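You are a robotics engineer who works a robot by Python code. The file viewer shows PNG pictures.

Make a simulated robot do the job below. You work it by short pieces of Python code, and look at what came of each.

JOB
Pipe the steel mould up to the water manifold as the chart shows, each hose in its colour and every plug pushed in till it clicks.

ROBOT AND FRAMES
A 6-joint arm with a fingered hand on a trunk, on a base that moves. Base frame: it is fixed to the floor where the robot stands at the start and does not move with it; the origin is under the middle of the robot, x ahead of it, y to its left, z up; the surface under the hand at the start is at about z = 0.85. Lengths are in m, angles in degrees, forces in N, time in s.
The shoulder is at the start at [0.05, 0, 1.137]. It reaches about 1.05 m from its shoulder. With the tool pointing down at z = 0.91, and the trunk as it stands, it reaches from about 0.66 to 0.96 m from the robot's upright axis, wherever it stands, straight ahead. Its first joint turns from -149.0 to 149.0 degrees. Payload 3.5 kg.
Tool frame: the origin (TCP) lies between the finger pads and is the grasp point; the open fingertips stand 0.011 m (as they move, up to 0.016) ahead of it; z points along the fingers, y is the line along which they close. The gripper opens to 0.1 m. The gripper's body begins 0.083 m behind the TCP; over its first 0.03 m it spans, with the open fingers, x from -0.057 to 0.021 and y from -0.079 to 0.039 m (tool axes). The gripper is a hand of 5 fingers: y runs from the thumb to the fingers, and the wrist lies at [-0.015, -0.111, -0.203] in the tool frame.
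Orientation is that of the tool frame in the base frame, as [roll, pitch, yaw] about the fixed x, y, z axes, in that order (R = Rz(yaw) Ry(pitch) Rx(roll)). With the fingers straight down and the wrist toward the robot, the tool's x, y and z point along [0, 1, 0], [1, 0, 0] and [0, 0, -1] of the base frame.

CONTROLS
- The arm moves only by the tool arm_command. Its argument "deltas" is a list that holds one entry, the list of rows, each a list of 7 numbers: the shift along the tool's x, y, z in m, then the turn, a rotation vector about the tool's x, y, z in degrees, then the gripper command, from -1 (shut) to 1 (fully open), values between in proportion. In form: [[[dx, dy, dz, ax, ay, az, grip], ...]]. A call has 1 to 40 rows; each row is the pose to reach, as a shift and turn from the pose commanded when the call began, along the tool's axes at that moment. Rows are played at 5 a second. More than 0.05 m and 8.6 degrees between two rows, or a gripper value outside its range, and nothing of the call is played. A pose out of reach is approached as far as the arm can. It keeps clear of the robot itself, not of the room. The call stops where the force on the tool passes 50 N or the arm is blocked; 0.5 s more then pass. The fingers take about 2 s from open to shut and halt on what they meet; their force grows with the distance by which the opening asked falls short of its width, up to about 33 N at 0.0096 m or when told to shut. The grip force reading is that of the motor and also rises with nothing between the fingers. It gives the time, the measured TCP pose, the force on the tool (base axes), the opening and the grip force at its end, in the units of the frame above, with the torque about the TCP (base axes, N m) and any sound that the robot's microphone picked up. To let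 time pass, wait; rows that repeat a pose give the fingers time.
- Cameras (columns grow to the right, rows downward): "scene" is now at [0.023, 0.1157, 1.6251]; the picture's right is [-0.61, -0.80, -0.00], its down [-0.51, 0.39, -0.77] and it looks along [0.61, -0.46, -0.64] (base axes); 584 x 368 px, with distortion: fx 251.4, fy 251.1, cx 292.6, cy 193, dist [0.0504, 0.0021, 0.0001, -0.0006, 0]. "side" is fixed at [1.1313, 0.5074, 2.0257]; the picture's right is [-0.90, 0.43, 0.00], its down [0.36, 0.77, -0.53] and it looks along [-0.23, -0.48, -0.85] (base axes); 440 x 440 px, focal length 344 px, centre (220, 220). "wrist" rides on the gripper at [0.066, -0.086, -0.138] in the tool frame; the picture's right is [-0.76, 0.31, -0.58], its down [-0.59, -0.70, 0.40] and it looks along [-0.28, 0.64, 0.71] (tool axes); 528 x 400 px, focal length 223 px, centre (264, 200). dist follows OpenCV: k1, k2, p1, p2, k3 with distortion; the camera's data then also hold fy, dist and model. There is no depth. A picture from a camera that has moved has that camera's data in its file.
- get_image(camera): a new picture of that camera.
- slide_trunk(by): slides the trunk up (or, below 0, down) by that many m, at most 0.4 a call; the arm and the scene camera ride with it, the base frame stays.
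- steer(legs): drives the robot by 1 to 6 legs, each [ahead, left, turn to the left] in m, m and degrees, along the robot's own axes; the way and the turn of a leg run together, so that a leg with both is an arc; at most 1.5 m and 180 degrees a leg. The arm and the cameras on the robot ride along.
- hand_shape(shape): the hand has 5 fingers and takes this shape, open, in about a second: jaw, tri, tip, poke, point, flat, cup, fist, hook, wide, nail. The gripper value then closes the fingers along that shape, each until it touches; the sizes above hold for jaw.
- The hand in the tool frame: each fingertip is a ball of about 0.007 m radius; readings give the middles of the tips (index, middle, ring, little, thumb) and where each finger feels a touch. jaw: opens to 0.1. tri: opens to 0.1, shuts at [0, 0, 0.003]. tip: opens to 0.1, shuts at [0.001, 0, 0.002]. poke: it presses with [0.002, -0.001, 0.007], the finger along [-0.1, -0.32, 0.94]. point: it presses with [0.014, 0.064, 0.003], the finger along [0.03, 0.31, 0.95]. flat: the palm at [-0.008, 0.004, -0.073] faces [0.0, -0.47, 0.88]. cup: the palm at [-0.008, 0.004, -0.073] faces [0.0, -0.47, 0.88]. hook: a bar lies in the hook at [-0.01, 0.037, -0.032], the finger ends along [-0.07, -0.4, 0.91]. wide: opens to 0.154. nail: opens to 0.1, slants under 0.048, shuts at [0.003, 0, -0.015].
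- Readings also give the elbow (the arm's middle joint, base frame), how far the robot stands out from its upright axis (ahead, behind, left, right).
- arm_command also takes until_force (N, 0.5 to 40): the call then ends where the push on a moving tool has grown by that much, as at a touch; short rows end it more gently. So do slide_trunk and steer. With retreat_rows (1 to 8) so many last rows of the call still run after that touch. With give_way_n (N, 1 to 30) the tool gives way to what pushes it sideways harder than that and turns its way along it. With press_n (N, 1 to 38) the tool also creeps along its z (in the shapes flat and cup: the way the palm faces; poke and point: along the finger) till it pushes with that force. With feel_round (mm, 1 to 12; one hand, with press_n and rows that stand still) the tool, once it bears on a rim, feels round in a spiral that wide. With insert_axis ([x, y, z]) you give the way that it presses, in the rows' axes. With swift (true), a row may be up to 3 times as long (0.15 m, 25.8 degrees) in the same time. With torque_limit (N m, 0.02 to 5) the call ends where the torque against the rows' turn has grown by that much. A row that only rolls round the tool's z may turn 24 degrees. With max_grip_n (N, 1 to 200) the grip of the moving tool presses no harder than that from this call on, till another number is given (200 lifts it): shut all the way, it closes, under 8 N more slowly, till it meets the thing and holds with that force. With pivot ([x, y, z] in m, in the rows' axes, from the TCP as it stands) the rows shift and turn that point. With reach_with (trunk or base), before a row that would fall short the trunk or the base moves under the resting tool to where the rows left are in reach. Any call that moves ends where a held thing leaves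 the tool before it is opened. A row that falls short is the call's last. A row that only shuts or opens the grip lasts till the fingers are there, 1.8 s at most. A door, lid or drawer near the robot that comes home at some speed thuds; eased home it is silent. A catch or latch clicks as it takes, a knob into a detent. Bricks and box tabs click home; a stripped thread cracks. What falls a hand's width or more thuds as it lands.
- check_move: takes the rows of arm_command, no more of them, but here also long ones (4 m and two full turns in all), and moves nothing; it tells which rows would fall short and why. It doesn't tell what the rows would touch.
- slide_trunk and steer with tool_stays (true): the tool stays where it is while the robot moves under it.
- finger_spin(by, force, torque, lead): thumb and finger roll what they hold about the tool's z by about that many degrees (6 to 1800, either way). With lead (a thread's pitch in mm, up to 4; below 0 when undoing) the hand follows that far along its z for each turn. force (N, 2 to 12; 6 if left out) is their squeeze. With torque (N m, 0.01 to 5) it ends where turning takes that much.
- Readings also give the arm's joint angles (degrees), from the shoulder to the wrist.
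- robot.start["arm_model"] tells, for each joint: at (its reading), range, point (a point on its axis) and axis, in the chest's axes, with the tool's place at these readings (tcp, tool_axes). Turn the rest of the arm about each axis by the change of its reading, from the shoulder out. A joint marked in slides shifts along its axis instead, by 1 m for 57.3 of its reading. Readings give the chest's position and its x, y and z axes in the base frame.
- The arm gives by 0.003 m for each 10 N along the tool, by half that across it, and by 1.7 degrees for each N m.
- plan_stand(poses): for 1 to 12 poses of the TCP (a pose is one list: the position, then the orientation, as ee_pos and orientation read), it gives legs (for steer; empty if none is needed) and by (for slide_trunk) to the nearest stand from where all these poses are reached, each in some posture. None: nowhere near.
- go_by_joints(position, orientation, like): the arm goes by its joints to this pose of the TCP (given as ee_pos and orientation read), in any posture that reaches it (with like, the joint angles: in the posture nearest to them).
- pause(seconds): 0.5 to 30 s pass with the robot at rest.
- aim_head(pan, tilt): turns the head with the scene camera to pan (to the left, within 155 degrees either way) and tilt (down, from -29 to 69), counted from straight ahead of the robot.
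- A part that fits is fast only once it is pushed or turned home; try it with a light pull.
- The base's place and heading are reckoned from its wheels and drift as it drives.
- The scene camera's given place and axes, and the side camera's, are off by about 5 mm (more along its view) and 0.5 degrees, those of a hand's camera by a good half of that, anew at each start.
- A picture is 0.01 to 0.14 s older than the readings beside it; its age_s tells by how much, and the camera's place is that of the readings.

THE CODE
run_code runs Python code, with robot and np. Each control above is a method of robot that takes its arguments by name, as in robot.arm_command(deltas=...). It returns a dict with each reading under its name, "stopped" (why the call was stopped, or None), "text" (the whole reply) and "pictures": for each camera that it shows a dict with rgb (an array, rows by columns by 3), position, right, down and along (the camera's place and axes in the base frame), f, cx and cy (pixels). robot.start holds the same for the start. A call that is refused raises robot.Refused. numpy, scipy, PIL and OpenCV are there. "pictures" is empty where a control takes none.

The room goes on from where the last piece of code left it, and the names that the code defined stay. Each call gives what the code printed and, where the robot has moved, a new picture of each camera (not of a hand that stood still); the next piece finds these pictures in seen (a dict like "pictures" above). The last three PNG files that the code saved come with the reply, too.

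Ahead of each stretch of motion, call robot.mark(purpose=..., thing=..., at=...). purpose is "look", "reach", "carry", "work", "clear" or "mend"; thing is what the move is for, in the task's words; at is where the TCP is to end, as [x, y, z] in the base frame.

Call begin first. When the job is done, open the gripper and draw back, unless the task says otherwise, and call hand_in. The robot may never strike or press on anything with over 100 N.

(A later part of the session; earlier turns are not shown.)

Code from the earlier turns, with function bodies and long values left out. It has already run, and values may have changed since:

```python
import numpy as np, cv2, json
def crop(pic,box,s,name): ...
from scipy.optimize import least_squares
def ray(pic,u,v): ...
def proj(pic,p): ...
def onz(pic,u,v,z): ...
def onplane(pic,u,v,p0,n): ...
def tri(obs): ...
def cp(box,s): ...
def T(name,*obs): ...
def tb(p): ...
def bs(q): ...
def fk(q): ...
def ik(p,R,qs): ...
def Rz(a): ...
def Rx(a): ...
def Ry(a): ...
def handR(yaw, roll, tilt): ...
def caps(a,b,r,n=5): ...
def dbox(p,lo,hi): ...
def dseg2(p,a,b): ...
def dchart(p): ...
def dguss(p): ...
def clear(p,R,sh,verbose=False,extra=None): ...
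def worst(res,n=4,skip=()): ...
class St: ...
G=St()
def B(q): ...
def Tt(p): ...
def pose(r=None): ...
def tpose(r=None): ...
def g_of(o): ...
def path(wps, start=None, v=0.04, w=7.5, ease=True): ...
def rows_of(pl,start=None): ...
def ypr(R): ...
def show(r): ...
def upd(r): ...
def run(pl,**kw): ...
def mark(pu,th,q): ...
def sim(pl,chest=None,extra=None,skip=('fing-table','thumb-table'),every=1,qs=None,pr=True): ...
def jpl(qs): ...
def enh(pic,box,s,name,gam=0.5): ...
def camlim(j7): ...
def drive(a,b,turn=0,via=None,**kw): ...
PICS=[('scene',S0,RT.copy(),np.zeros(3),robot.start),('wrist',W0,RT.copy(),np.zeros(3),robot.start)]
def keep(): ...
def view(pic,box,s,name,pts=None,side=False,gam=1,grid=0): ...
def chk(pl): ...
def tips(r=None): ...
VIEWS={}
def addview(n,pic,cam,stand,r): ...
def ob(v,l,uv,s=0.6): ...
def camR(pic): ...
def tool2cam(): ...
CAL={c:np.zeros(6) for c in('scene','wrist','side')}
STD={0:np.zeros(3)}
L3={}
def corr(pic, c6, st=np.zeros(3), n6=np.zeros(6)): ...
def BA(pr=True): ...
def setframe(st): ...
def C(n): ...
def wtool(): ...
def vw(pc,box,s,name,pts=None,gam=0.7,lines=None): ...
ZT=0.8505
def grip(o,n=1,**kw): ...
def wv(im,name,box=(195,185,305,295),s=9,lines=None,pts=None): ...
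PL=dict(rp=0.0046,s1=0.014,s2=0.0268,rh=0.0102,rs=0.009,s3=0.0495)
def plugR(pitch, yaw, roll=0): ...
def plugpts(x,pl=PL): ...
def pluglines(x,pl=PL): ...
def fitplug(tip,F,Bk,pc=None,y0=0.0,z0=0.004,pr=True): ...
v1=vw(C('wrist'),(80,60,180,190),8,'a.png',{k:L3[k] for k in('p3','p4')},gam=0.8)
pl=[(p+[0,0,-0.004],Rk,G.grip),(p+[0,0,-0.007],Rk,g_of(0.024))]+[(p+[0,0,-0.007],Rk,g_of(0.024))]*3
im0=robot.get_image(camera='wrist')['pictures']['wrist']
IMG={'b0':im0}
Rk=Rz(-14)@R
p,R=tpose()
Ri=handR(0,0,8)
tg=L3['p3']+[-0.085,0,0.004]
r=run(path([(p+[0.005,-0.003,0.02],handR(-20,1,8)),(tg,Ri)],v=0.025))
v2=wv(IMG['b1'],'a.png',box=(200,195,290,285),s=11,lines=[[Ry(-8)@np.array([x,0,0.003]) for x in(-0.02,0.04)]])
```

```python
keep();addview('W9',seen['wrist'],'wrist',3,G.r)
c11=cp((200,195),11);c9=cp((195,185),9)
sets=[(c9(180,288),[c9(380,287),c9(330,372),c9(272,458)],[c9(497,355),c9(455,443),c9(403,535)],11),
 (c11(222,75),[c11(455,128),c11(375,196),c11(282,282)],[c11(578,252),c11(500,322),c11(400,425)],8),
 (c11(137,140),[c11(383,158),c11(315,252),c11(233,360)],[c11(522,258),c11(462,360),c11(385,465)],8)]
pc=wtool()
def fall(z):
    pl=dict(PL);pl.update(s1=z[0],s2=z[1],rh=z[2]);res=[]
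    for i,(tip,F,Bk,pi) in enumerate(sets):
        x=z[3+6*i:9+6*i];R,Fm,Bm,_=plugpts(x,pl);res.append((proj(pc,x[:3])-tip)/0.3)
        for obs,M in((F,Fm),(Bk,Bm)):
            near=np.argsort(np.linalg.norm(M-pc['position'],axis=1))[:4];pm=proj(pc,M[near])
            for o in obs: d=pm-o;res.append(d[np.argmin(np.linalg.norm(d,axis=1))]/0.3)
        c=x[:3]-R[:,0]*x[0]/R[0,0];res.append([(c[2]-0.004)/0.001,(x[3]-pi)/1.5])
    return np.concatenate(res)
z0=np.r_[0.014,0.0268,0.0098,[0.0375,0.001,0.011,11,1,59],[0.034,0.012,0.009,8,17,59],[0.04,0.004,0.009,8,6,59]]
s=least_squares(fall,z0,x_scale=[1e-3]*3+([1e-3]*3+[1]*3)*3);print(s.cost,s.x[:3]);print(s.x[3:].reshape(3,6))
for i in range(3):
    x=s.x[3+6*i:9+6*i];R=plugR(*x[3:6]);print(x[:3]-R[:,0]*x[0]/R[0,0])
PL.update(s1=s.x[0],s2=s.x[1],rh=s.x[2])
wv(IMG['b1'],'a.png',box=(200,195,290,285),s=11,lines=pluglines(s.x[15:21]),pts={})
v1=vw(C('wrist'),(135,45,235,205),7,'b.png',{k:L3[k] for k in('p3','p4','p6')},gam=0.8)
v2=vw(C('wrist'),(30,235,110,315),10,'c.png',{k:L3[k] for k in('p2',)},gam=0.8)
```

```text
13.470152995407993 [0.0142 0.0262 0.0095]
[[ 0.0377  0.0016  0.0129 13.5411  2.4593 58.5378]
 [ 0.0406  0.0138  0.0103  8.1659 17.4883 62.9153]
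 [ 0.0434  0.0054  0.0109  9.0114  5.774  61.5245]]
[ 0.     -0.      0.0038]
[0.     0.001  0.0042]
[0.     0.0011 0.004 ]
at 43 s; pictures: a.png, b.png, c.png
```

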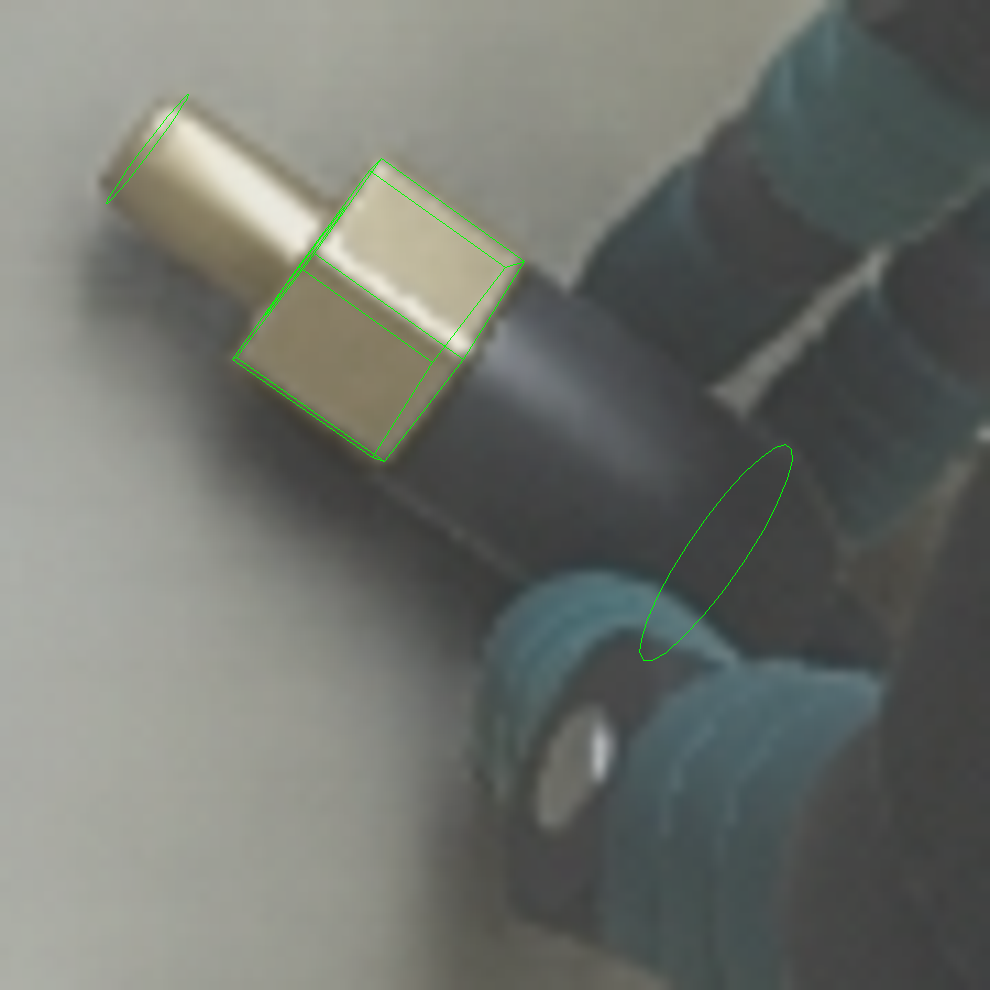

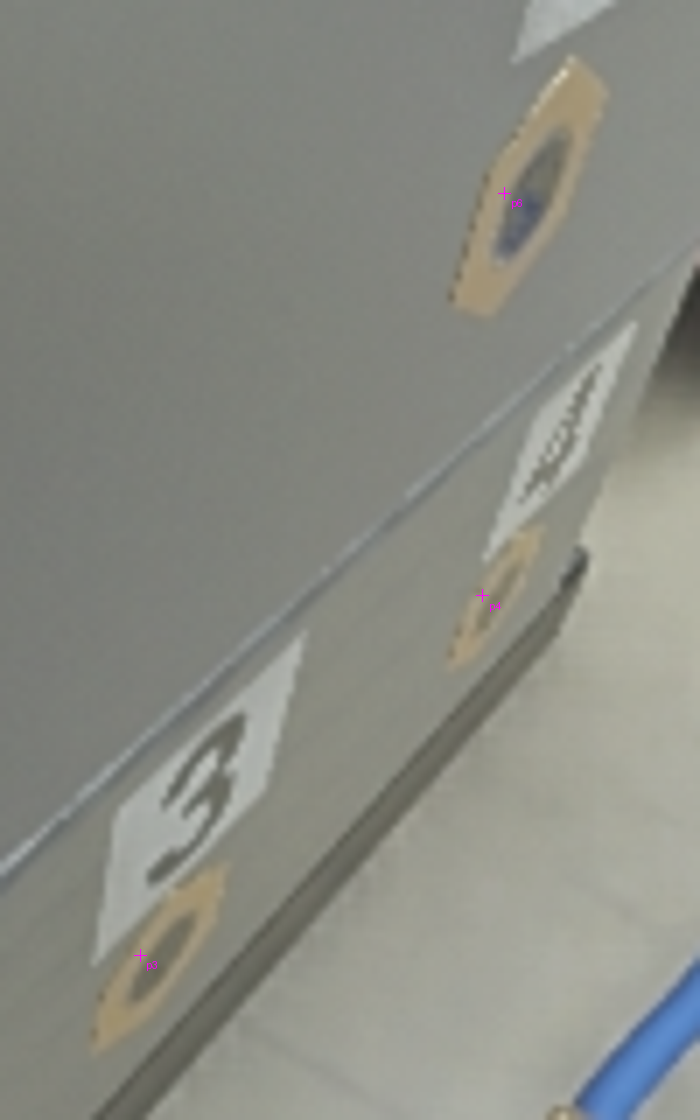

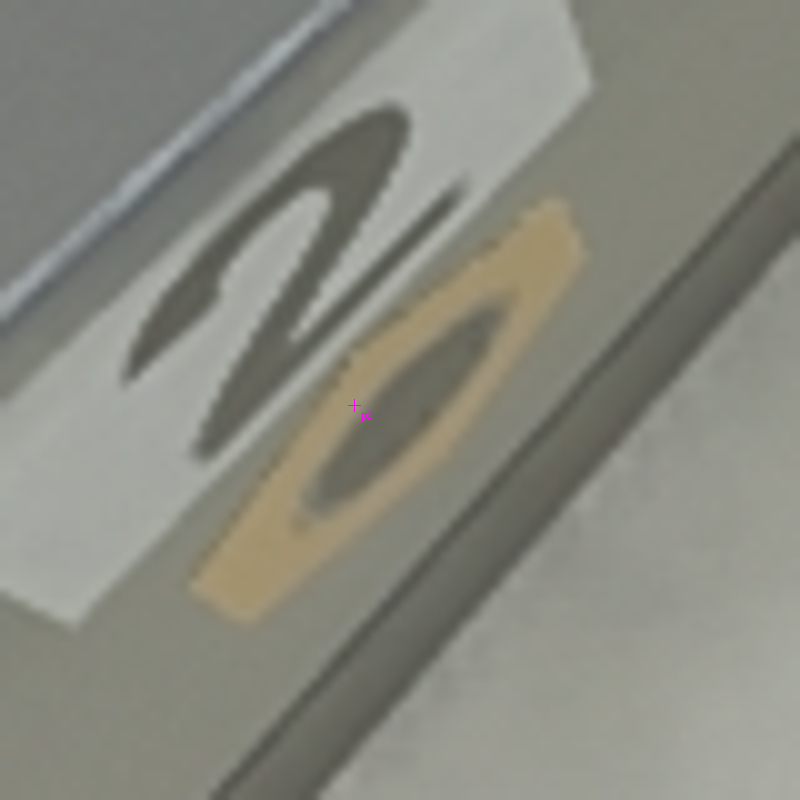

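```python
ob('W9','p3',v1(162,958),0.4);ob('W9','p4',v1(497,598),0.5);ob('W9','p6',v1(532,194),0.4);ob('W9','p2',v2(402,413),0.4)
BA();setframe(STD[3]);print({l:L3[l] for l in('p1','p2','p3','p4','p5','p6')})
def fitplug(tip,F,Bk,y0=0.0005,z0=0.004,p0=8,sp=4,pr=True):
    pc=wtool();best=None
    def f(x):
        R,Fm,Bm,_=plugpts(x);res=[(proj(pc,x[:3])-tip)/0.35]
        for obs,M in((F,Fm),(Bk,Bm)):
            near=np.argsort(np.linalg.norm(M-pc['position'],axis=1))[:4];pm=proj(pc,M[near])
            for o in obs: d=pm-o;res.append(d[np.argmin(np.linalg.norm(d,axis=1))]/0.35)
        c=x[:3]-R[:,0]*x[0]/R[0,0];res.append([(c[1]-y0)/0.0008,(c[2]-z0)/0.001,x[4]/8,(x[3]-p0)/sp])
        return np.concatenate(res)
    for ro in range(0,60,10):
        s=least_squares(f,[0.039,0,0.004+0.039*np.sin(np.radians(p0)),p0,0,ro],x_scale=[1e-3]*3+[1,1,1])
        if best is None or s.cost<best.cost: best=s
    x=best.x;R=plugR(*x[3:6])
    if pr: print('tip',x[:3],'pitch,yaw,roll',x[3:].round(1),'centre',x[:3]-R[:,0]*x[0]/R[0,0],'cost',round(best.cost,1))
    return x
xa=fitplug(*sets[2][:3])
xb=fitplug(c11(133,133),[c11(384,153),c11(315,247),c11(222,355)],[c11(522,258),c11(463,357),c11(378,465)])
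def tcp_from_cam(n):
    V=VIEWS[n];pc=corr(V['pic'],CAL['wrist'],STD[V['stand']],V.get('nz',np.zeros(6)));wt=wtool()
    R=camR(pc)@camR(wt).T;return pc['position']-R@wt['position'],R
print(tcp_from_cam('W9')[0],ypr(tcp_from_cam('W9')[1]),tpose()[0],ypr(tpose()[1]))
for n in('W3','W7','W8'): print(n,tcp_from_cam(n)[0],ypr(tcp_from_cam(n)[1]))
```

```text
cost 27.38112366140026 516
{'scene': array([ 2.59,  1.93, -6.5 , -0.01, -0.1 ,  0.22]), 'wrist': array([-2.04,  1.83,  4.82, -0.1 , -0.06, -0.21]), 'side': array([-0.77, -0.34, -0.39, -0.22, -0.03, -0.1 ])}
{0: array([0., 0., 0.]), 1: array([ 2.84, -3.92, -0.03]), 2: array([ 1.89, -1.67,  0.02]), 3: array([1.97, 3.22, 0.03])}
[('W2', 'tBR', array([-1.6, -0. ])), ('tips', [[-0.2, 0.1], [0.9, -0.3], [1.4, 0.3], [-0.6, -0.0], [-0.3, 0.6], [-0.3, -0.0], [-0.0, -0.3]])]
{'p1': array([0.9236, 0.658 , 0.897 ]), 'p2': array([0.9234, 0.5879, 0.897 ]), 'p3': array([0.9235, 0.5176, 0.897 ]), 'p4': array([0.9238, 0.4474, 0.8971]), 'p5': array([0.9236, 0.6232, 0.9671]), 'p6': array([0.9236, 0.4823, 0.9672])}
tip [0.0438 0.0054 0.0108] pitch,yaw,roll [9.2 6.  1.6] centre [0.     0.0008 0.0036] cost 1.9
tip [0.0445 0.0049 0.0093] pitch,yaw,roll [7.1 5.8 3.2] centre [0.     0.0003 0.0038] cost 2.2
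[0.8382 0.5165 0.8982] [-0.3096  0.1402  7.926 ] [0.8394 0.515  0.899 ] [-0.1956  0.1981  7.9   ]
W3 [ 1.0826 -0.2063  0.8651] [ 0.18    0.0497 15.0726]
W7 [0.8135 0.532  0.8782] [-15.135    0.9799   6.2421]
W8 [0.8136 0.5314 0.8642] [-15.2262   2.1313   7.8773]
at 43 s; pictures: none, as the robot has not moved
```

```python
def camtcp(pic=None):
    pc=corr(pic or seen['wrist'],CAL['wrist'],STD[G.stand]);wt=wtool()
    R=camR(pc)@camR(wt).T;return pc['position']-R@wt['position'],R
def now():
    return camtcp(robot.get_image(camera='wrist')['pictures']['wrist'])
def inspose(port,x,depth,roll=0):
    R=handR(0,roll,0)@plugR(x[3],x[4]).T
    return np.array(port)+[depth,0,0]-R@x[:3],R
def run2(wps,start=None,v=0.04,w=7.5,ease=True,hold=0,**kw):
    st=start or now();pl=path(wps,start=st,v=v,w=w,ease=ease);pl=pl+[pl[-1]]*hold;rows=rows_of(pl,st);assert len(rows)<=40,len(rows)
    r=robot.arm_command(deltas=[rows],**kw);G.grip=pl[-1][2];return upd(r)
def tipat(x,port):
    p,R=now();t=p+R@x[:3];print('tip-port (mm)',((t-port)*1000).round(1),'axis',(R@plugR(x[3],x[4]))[:,0].round(3));return t-port
port=L3['p3'];X=xb
p1,R1=inspose(port,X,-0.005)
sim([(p1,R1,0),(p1+[0.02,0,0],R1,0)])
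mark('carry','black hose',p1)
r=run2([(p1,R1)],start=tcp_from_cam('W9'),v=0.02);tipat(X,port)
mark('work','black hose plug into port 3',p1+[0.019,0,0])
r=run2([(p1+[0.02,0,0],R1)],v=0.003,ease=False,until_force=5.0);tipat(X,port)
```

```text
0 [0.873 0.518 0.901] [ -2.  87.  10. -38. -92. 110.] 0.0 [('cam-mould', 0.0174), ('fing-mould', 0.0338)]
1 [0.893 0.518 0.901] [ -1.  87.  11. -38. -92. 109.] 0.0 [('fing-mould', 0.0138), ('cam-mould', 0.0157)]
worst [('fing-mould', 0.0138), ('cam-mould', 0.0157), ('palm-mould', 0.016), ('thumb-mould', 0.0198), ('wrist-mould', 0.036)]
t 44.0 stop None TCP(table) [0.8723 0.5186 0.9017] yaw/roll/tilt [5.6 0.7 7.4] F [ 0.2  0.6 -0.4] open 0.0146 gf 10.4 q [-2.2, 86.7, 0.0, 10.3, -37.8, -92.4, 110.2]
   touch [[0.0073, 0.0099, 0.0036], [-0.0078, 0.0078, 0.0036], None, None, [-0.0012, -0.0088, 0.0012]]
   joints allow a turn about the tool's z of [50.0, -250.0]
tip-port (mm) [-4.9 -0.5  1.5] axis [1.    0.001 0.007]
t 45.4 stop stopped in row 5: the force on the tool changed by as much as was asked; the commanded pose now lies on the row's line, as far along as the tool got TCP(table) [0.8801 0.5188 0.902 ] yaw/roll/tilt [5.6 0.7 7.4] F [-1.4  0.1  0.4] open 0.0124 gf 14.0 q [-1.9, 86.7, 0.0, 10.7, -37.9, -92.2, 110.1]
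   touch [[0.0056, 0.0084, 0.0046], [-0.0076, 0.0067, 0.0037], None, None, [-0.0009, -0.0105, 0.0024]]
   joints allow a turn about the tool's z of [50.0, -250.0]
   stopped in row 5 the force on the tool changed by as much as was asked; the commanded pose now lies on the row's line, as far along as the tool got
tip-port (mm) [2.7 0.5 0.6] axis [ 1.    -0.     0.008]
at 45 s; pictures: scene, wrist, side
```

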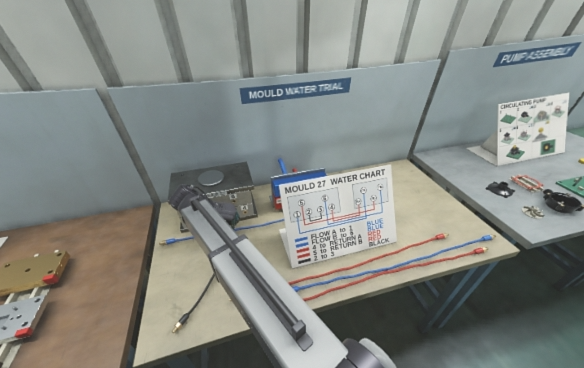

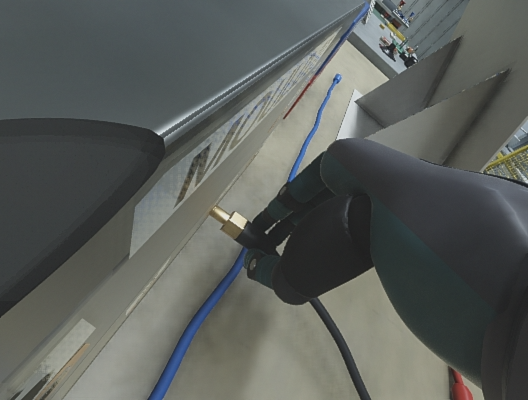

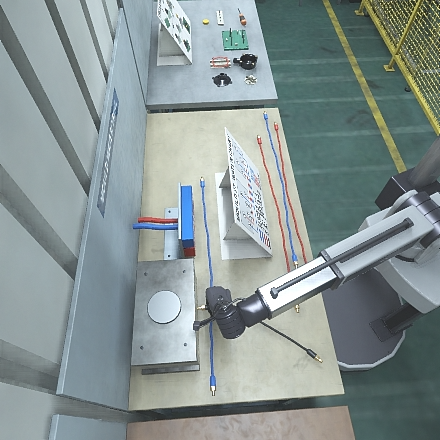

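```python
keep()
v3=wv(seen['wrist'],'b.png',box=(200,195,290,285),s=11,lines=pluglines(X),pts={})
vw(C('side'),(180,280,250,345),14,'a.png',dict(p3=L3['p3']),gam=1)
```

```text
at 45 s; pictures: b.png, a.png
```

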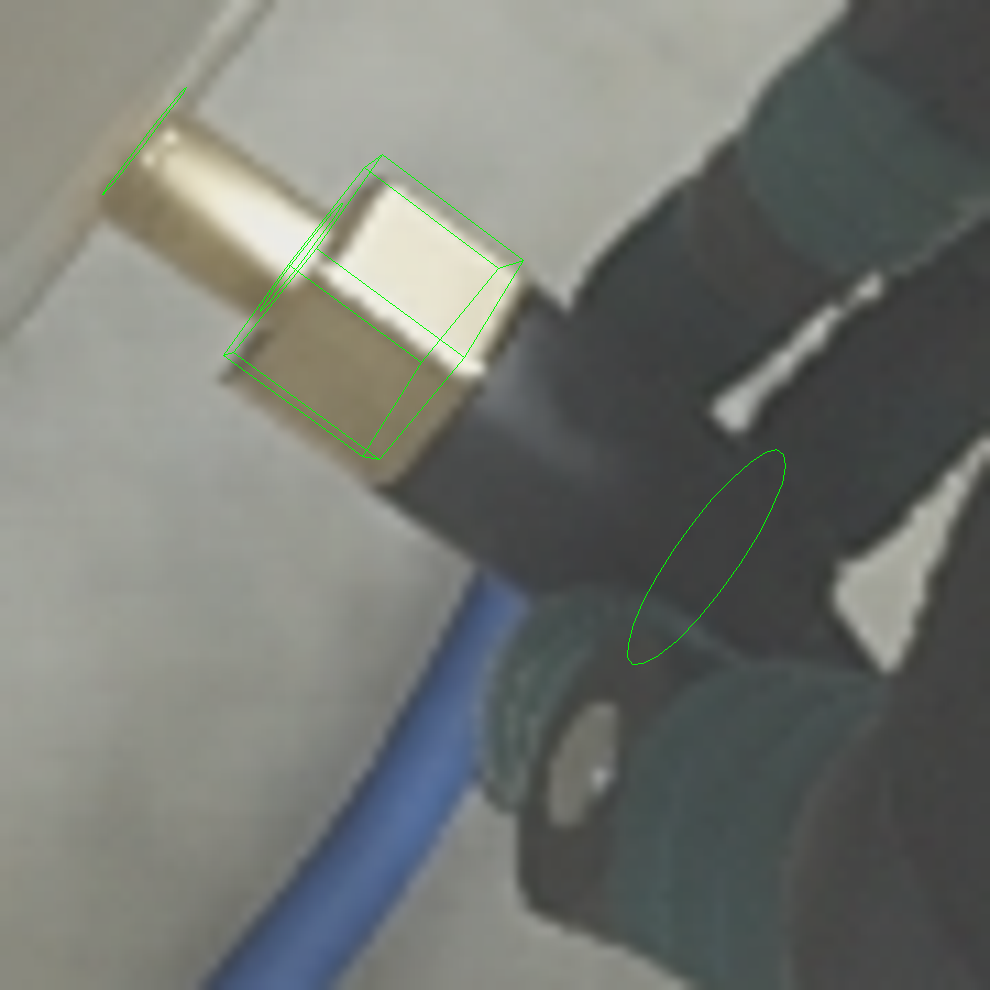

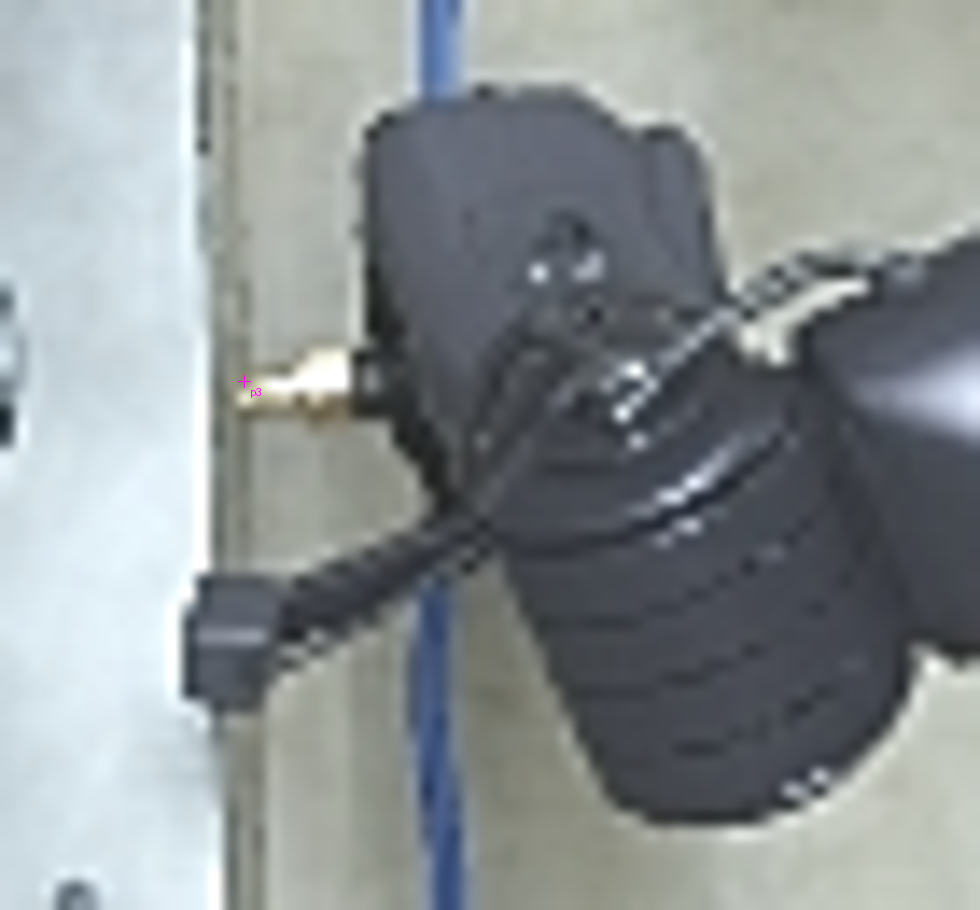

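```python
def feel(n=18,mm=3,gn=22,g=None,rows=3):
    p,R=now();ax=[float(v) for v in R.T@np.array([1.,0,0])];g=G.grip if g is None else g
    r=robot.arm_command(deltas=[[[0,0,0,0,0,0,g]]*rows],press_n=n,feel_round=mm,insert_axis=ax,max_grip_n=gn);G.grip=g;upd(r);print(r['text'].split('\n')[0],r['fingertips']);return r
r=feel(n=18,mm=3,gn=22,g=g_of(0.002));tipat(X,port)
v3=wv(robot.get_image(camera='wrist')['pictures']['wrist'],'b.png',box=(200,195,290,285),s=11,lines=pluglines(X),pts={})
```

```text
t 63.1 stop stopped in row 3: the held thing left the tool; the commanded pose is now the measured one TCP(table) [0.8931 0.5149 0.9014] yaw/roll/tilt [5.8 0.6 3.6] F [-0.1 -0.   0.8] open 0.0057 gf 0.1 q [-0.9, 87.1, 0.0, 11.9, -36.9, -94.7, 106.7]
   mean force [-5.32, 1.14, -0.62]
   joints allow a turn about the tool's z of [40.0, -240.0]
   the tool went since the first touch [0.01, -0.0082, 0.0007]
   stopped in row 3 the held thing left the tool; the commanded pose is now the measured one
clock: 63.1 [[0.0066, 0.0083, 0.0018], [-0.0115, 0.008, 0.0041], [-0.0272, 0.0093, 0.0003], [-0.043, 0.01, -0.0108], [-0.0004, -0.0092, 0.0033]]
tip-port (mm) [14.9 -3.4 -1.6] axis [ 0.998  0.001 -0.06 ]
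at 63 s; pictures: scene, wrist, side, b.png
```

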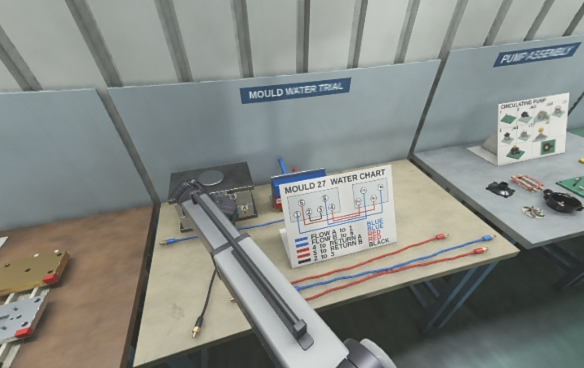

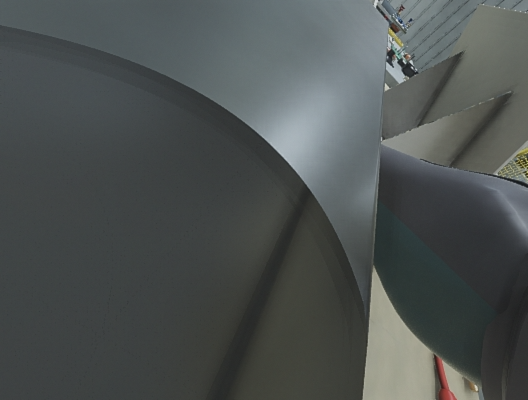

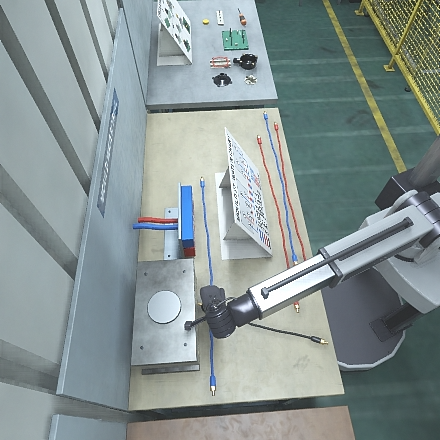

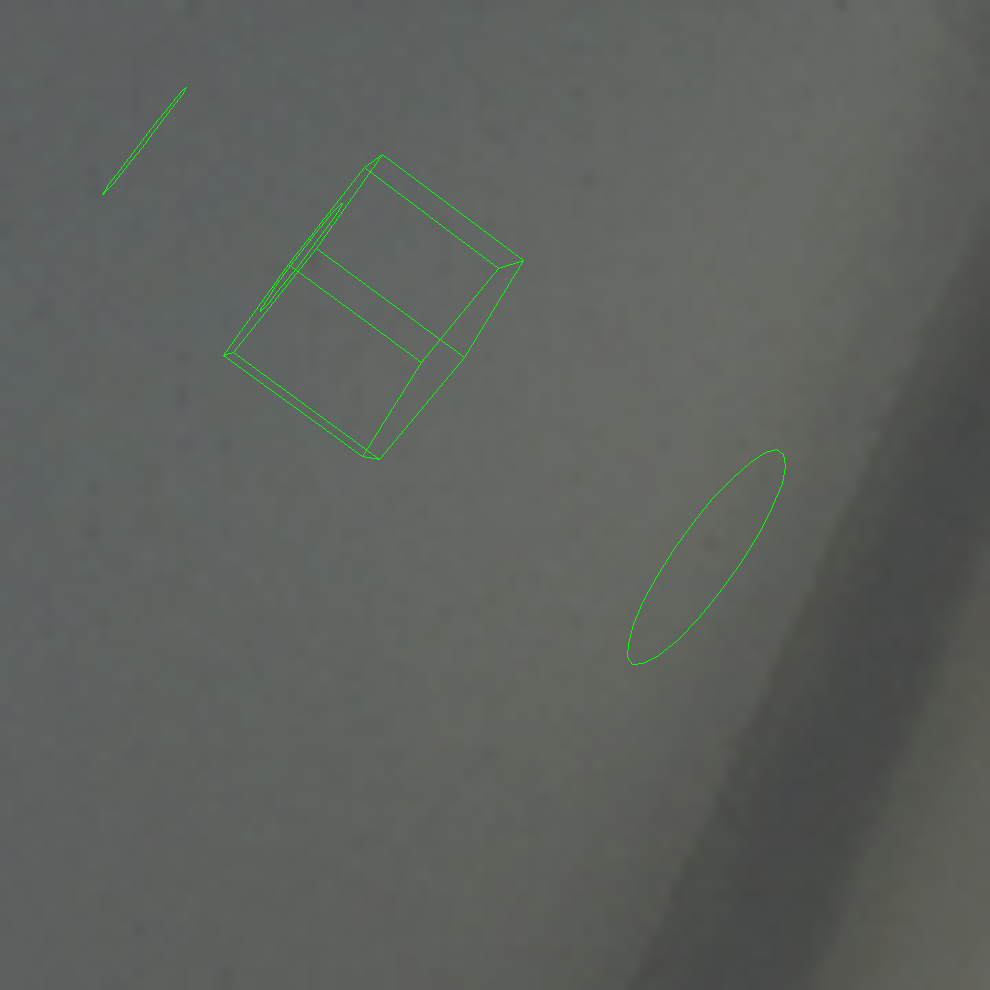

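```python
keep();print(G.r['text'])
vw(C('side'),(180,275,270,350),12,'a.png',dict(p3=L3['p3']),gam=1)
vw(C('scene'),(165,170,275,260),10,'b.png',dict(p3=L3['p3']),gam=0.8)
```

```text
clock: 63.1
ee_pos: [1.016, 0.1548, 0.9014]
orientation: [179.4, -3.6, -15.4]
force: [-0.1, 0.0, 0.8]
mean force: [-5.32, 1.14, -0.62]
torque: [-0.03, 0.0, 0.0]
opening: 0.0057
gripper_force: 0.1
shape: jaw
fingertips: [[0.0066, 0.0083, 0.0018], [-0.0115, 0.008, 0.0041], [-0.0272, 0.0093, 0.0003], [-0.043, 0.01, -0.0108], [-0.0004, -0.0092, 0.0033]]
joint angles: [-0.9, 87.1, 0.0, 11.9, -36.9, -94.7, 106.7]
elbow: [0.9205, 0.2689, 1.1085]
joints allow a turn about the tool's z of: [40.0, -240.0]
the tool went since the first touch: [0.01, -0.0082, 0.0007]
trunk travel left (down, up): [-0.632, 0.078]
robot x, y, heading: [0.2813, 0.2586, -0.3]
stands out: [0.836, 0.335, 0.31, 0.31]
chest position: [0.2814, 0.2633, 1.1371]
chest axes: [[1.0, -0.0033, 0.0004], [0.0033, 1.0, -0.0006], [-0.0004, 0.0006, 1.0]]
head pan, tilt: [-37.3, 39.9]
stopped in row 3: the held thing left the tool; the commanded pose is now the measured one
at 63 s; pictures: a.png, b.png
```

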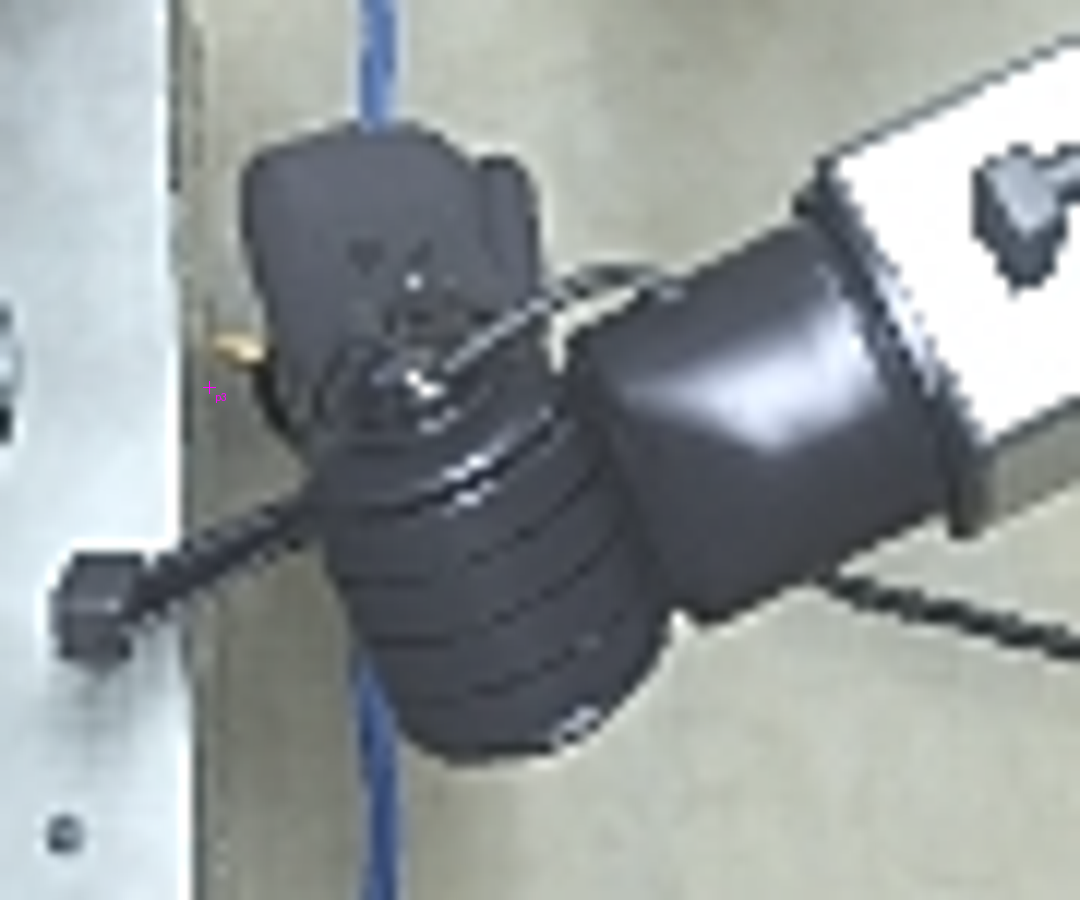

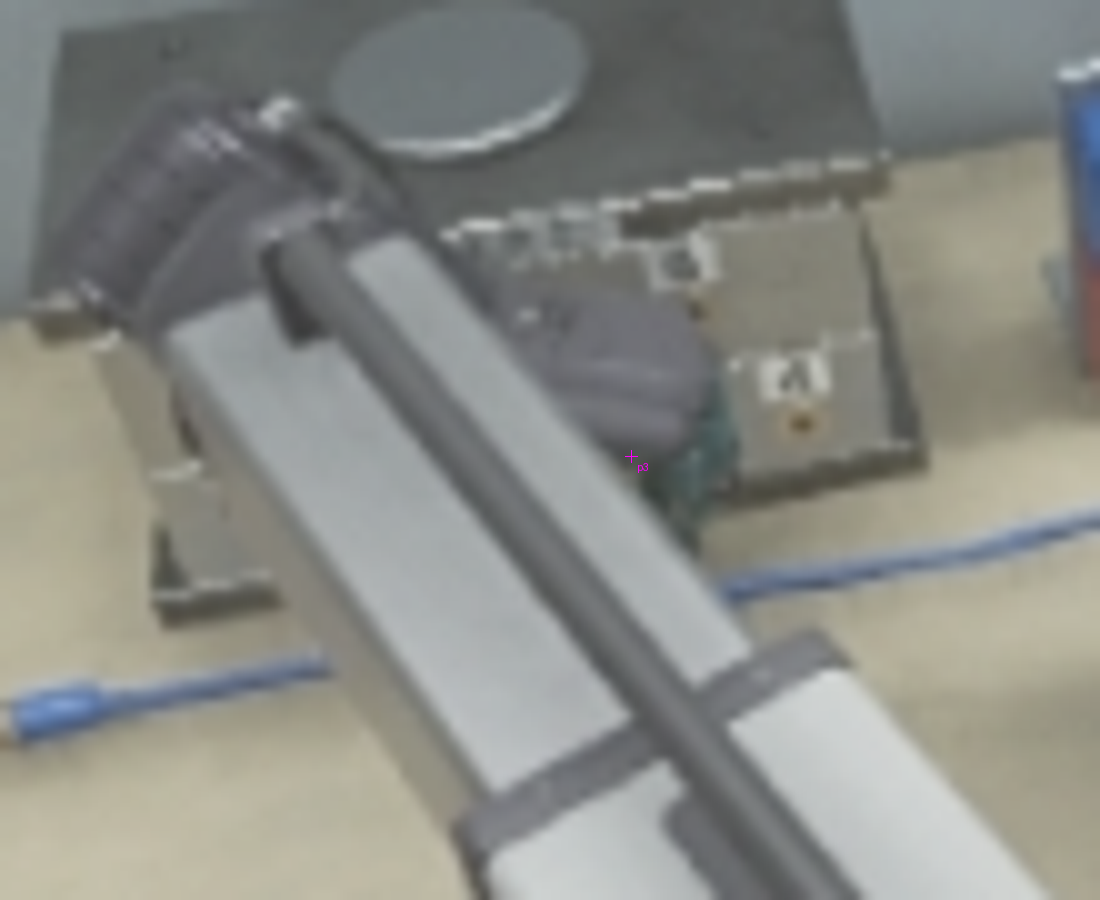

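```python
wp=[p for p in PICS if p[0]=='wrist']
pcnt=wp[-2][1]
def circ(c,r,n=25): an=np.linspace(0,2*np.pi,n);return np.c_[np.full(n,c[0]),c[1]+r*np.cos(an),c[2]+r*np.sin(an)]
pc=corr(pcnt,CAL['wrist'],STD[3]);im=pc['rgb'].astype(float)
pc2=dict(pc);g=im.mean(2,keepdims=True);pc2['rgb']=np.clip((g-140)*1.8+140+(im-g)*3.5,0,255).astype(np.uint8)
vw(pc2,(185,175,245,235),16,'a.png',gam=1,lines=[circ(L3['p3'],0.005),circ(L3['p3'],0.012)])
V=VIEWS['W7'];pc=corr(V['pic'],CAL['wrist'],STD[3],V['nz'])
vw(pc,(0,230,70,330),10,'b.png',gam=0.8,lines=[circ(L3['p2'],0.005),circ(L3['p2'],0.012)])
V=VIEWS['W8'];pc=corr(V['pic'],CAL['wrist'],STD[3],V['nz'])
v1=vw(pc,(70,30,190,190),7,'c.png',gam=0.8,lines=[circ(L3[k],r) for k in('p3','p4') for r in(0.005,0.012)]+[np.array([[0.9225,b,ZT] for b in(0.4,0.6)])])
print(pcnt['position'],camtcp(pcnt)[0])
```

```text
[1.075  0.2357 1.0468] [0.8806 0.5185 0.9011]
at 63 s; pictures: a.png, b.png, c.png
```

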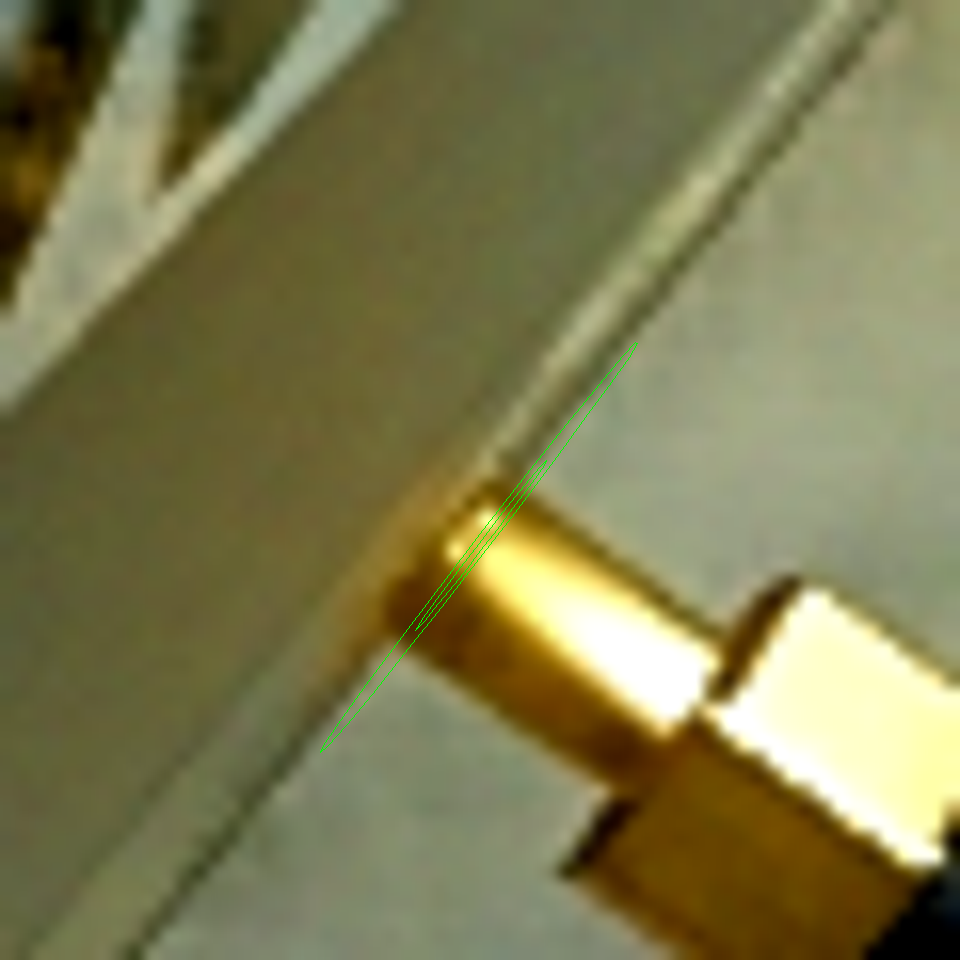

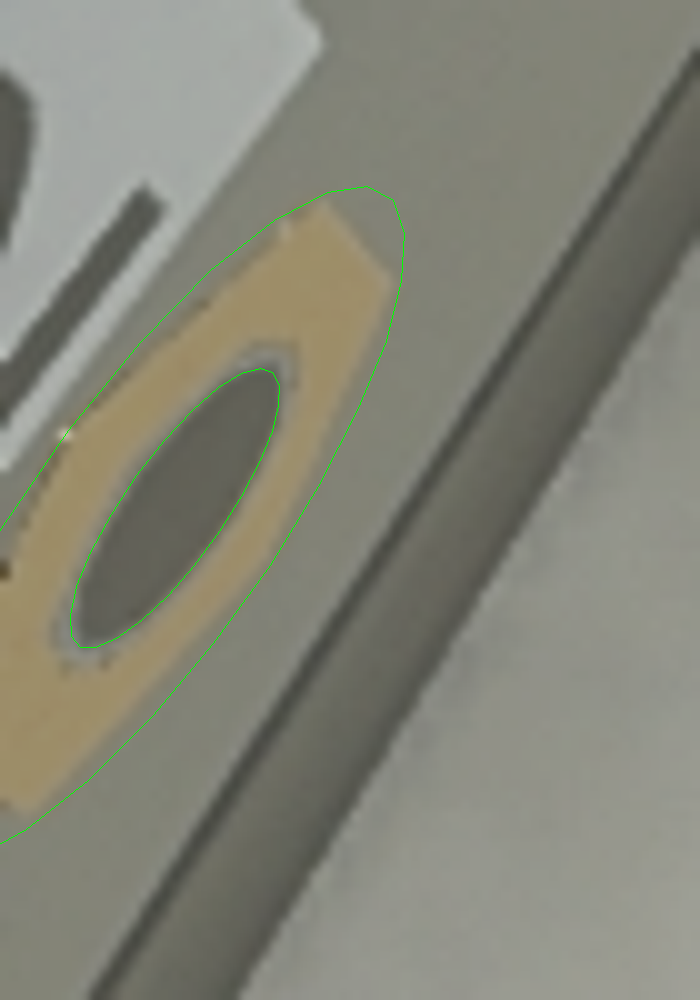

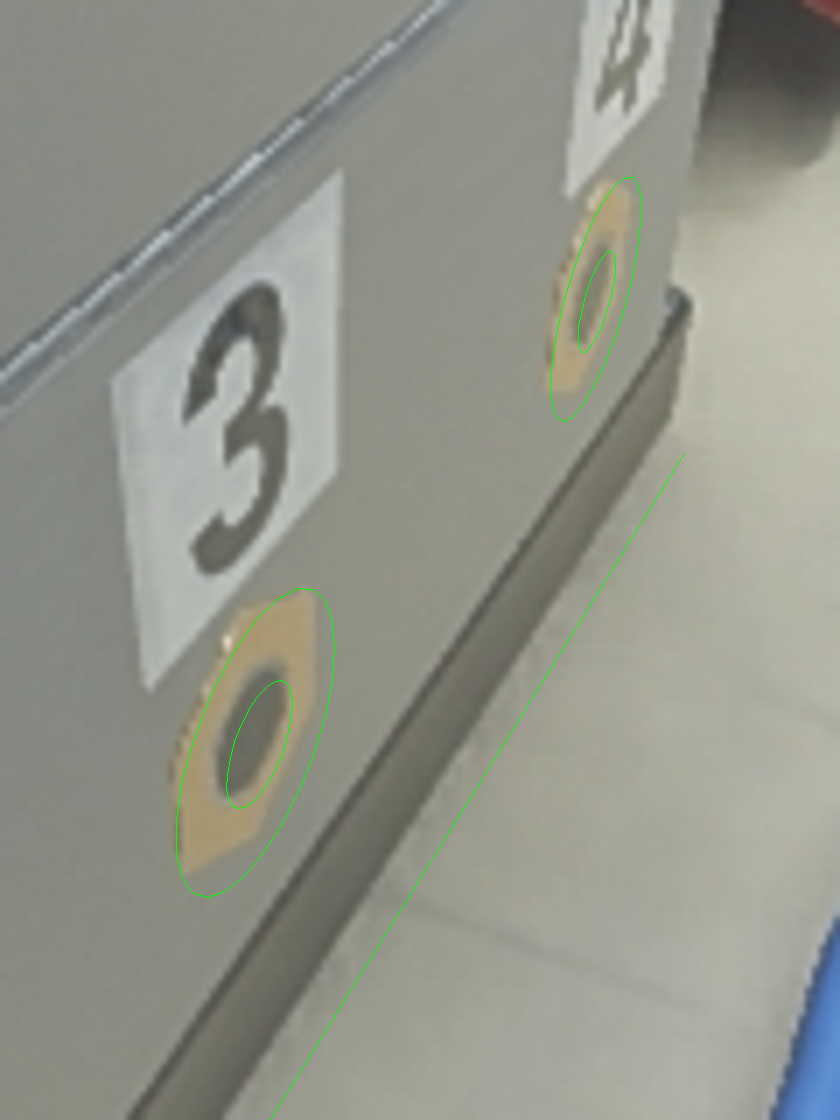

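```python
mark('mend','black hose',[0.835,0.512,0.925])
r=run2([([0.87,0.513,0.915],handR(0,1,6),g_of(0.015)),([0.835,0.512,0.925],handR(-8,2,8),g_of(0.03))],v=0.025)
```

```text
t 64.6 stop None TCP(table) [0.8345 0.5129 0.9247] yaw/roll/tilt [-7.8  1.9  8. ] F [-0.2 -0.9  0.6] open 0.0279 gf 0.0 q [-3.3, 88.5, 0.0, 9.7, -37.2, -102.8, 120.9]
   joints allow a turn about the tool's z of [30.0, -260.0]
at 65 s; pictures: scene, wrist, side
```

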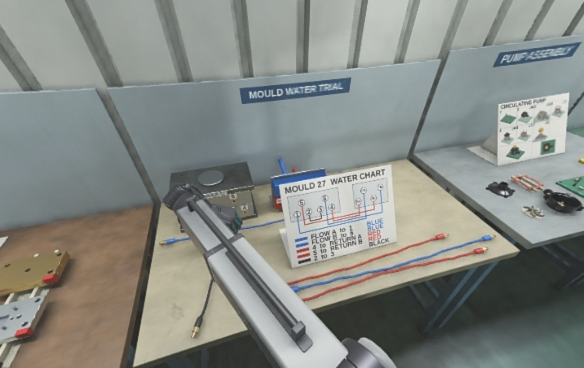

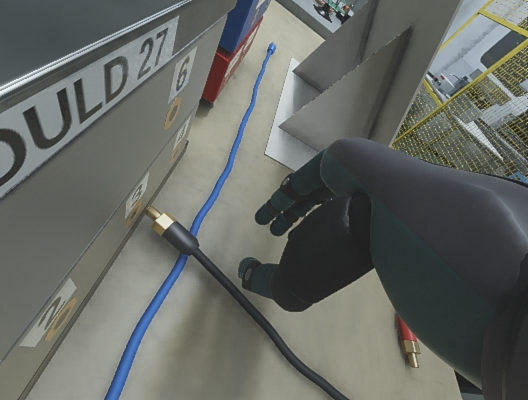

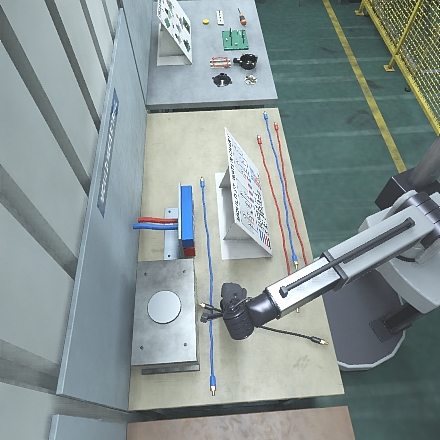

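```python
keep();addview('W10',seen['wrist'],'wrist',3,G.r)
v1=vw(C('wrist'),(115,175,225,285),10,'a.png',{k:L3[k] for k in('p3',)},gam=0.8)
v2=vw(C('wrist'),(150,50,230,170),8,'b.png',{k:L3[k] for k in('p4','p6','RA')},gam=0.8)
v3=vw(C('wrist'),(20,275,100,355),10,'c.png',{k:L3[k] for k in('p2',)},gam=0.8)
```

```text
at 65 s; pictures: a.png, b.png, c.png
```

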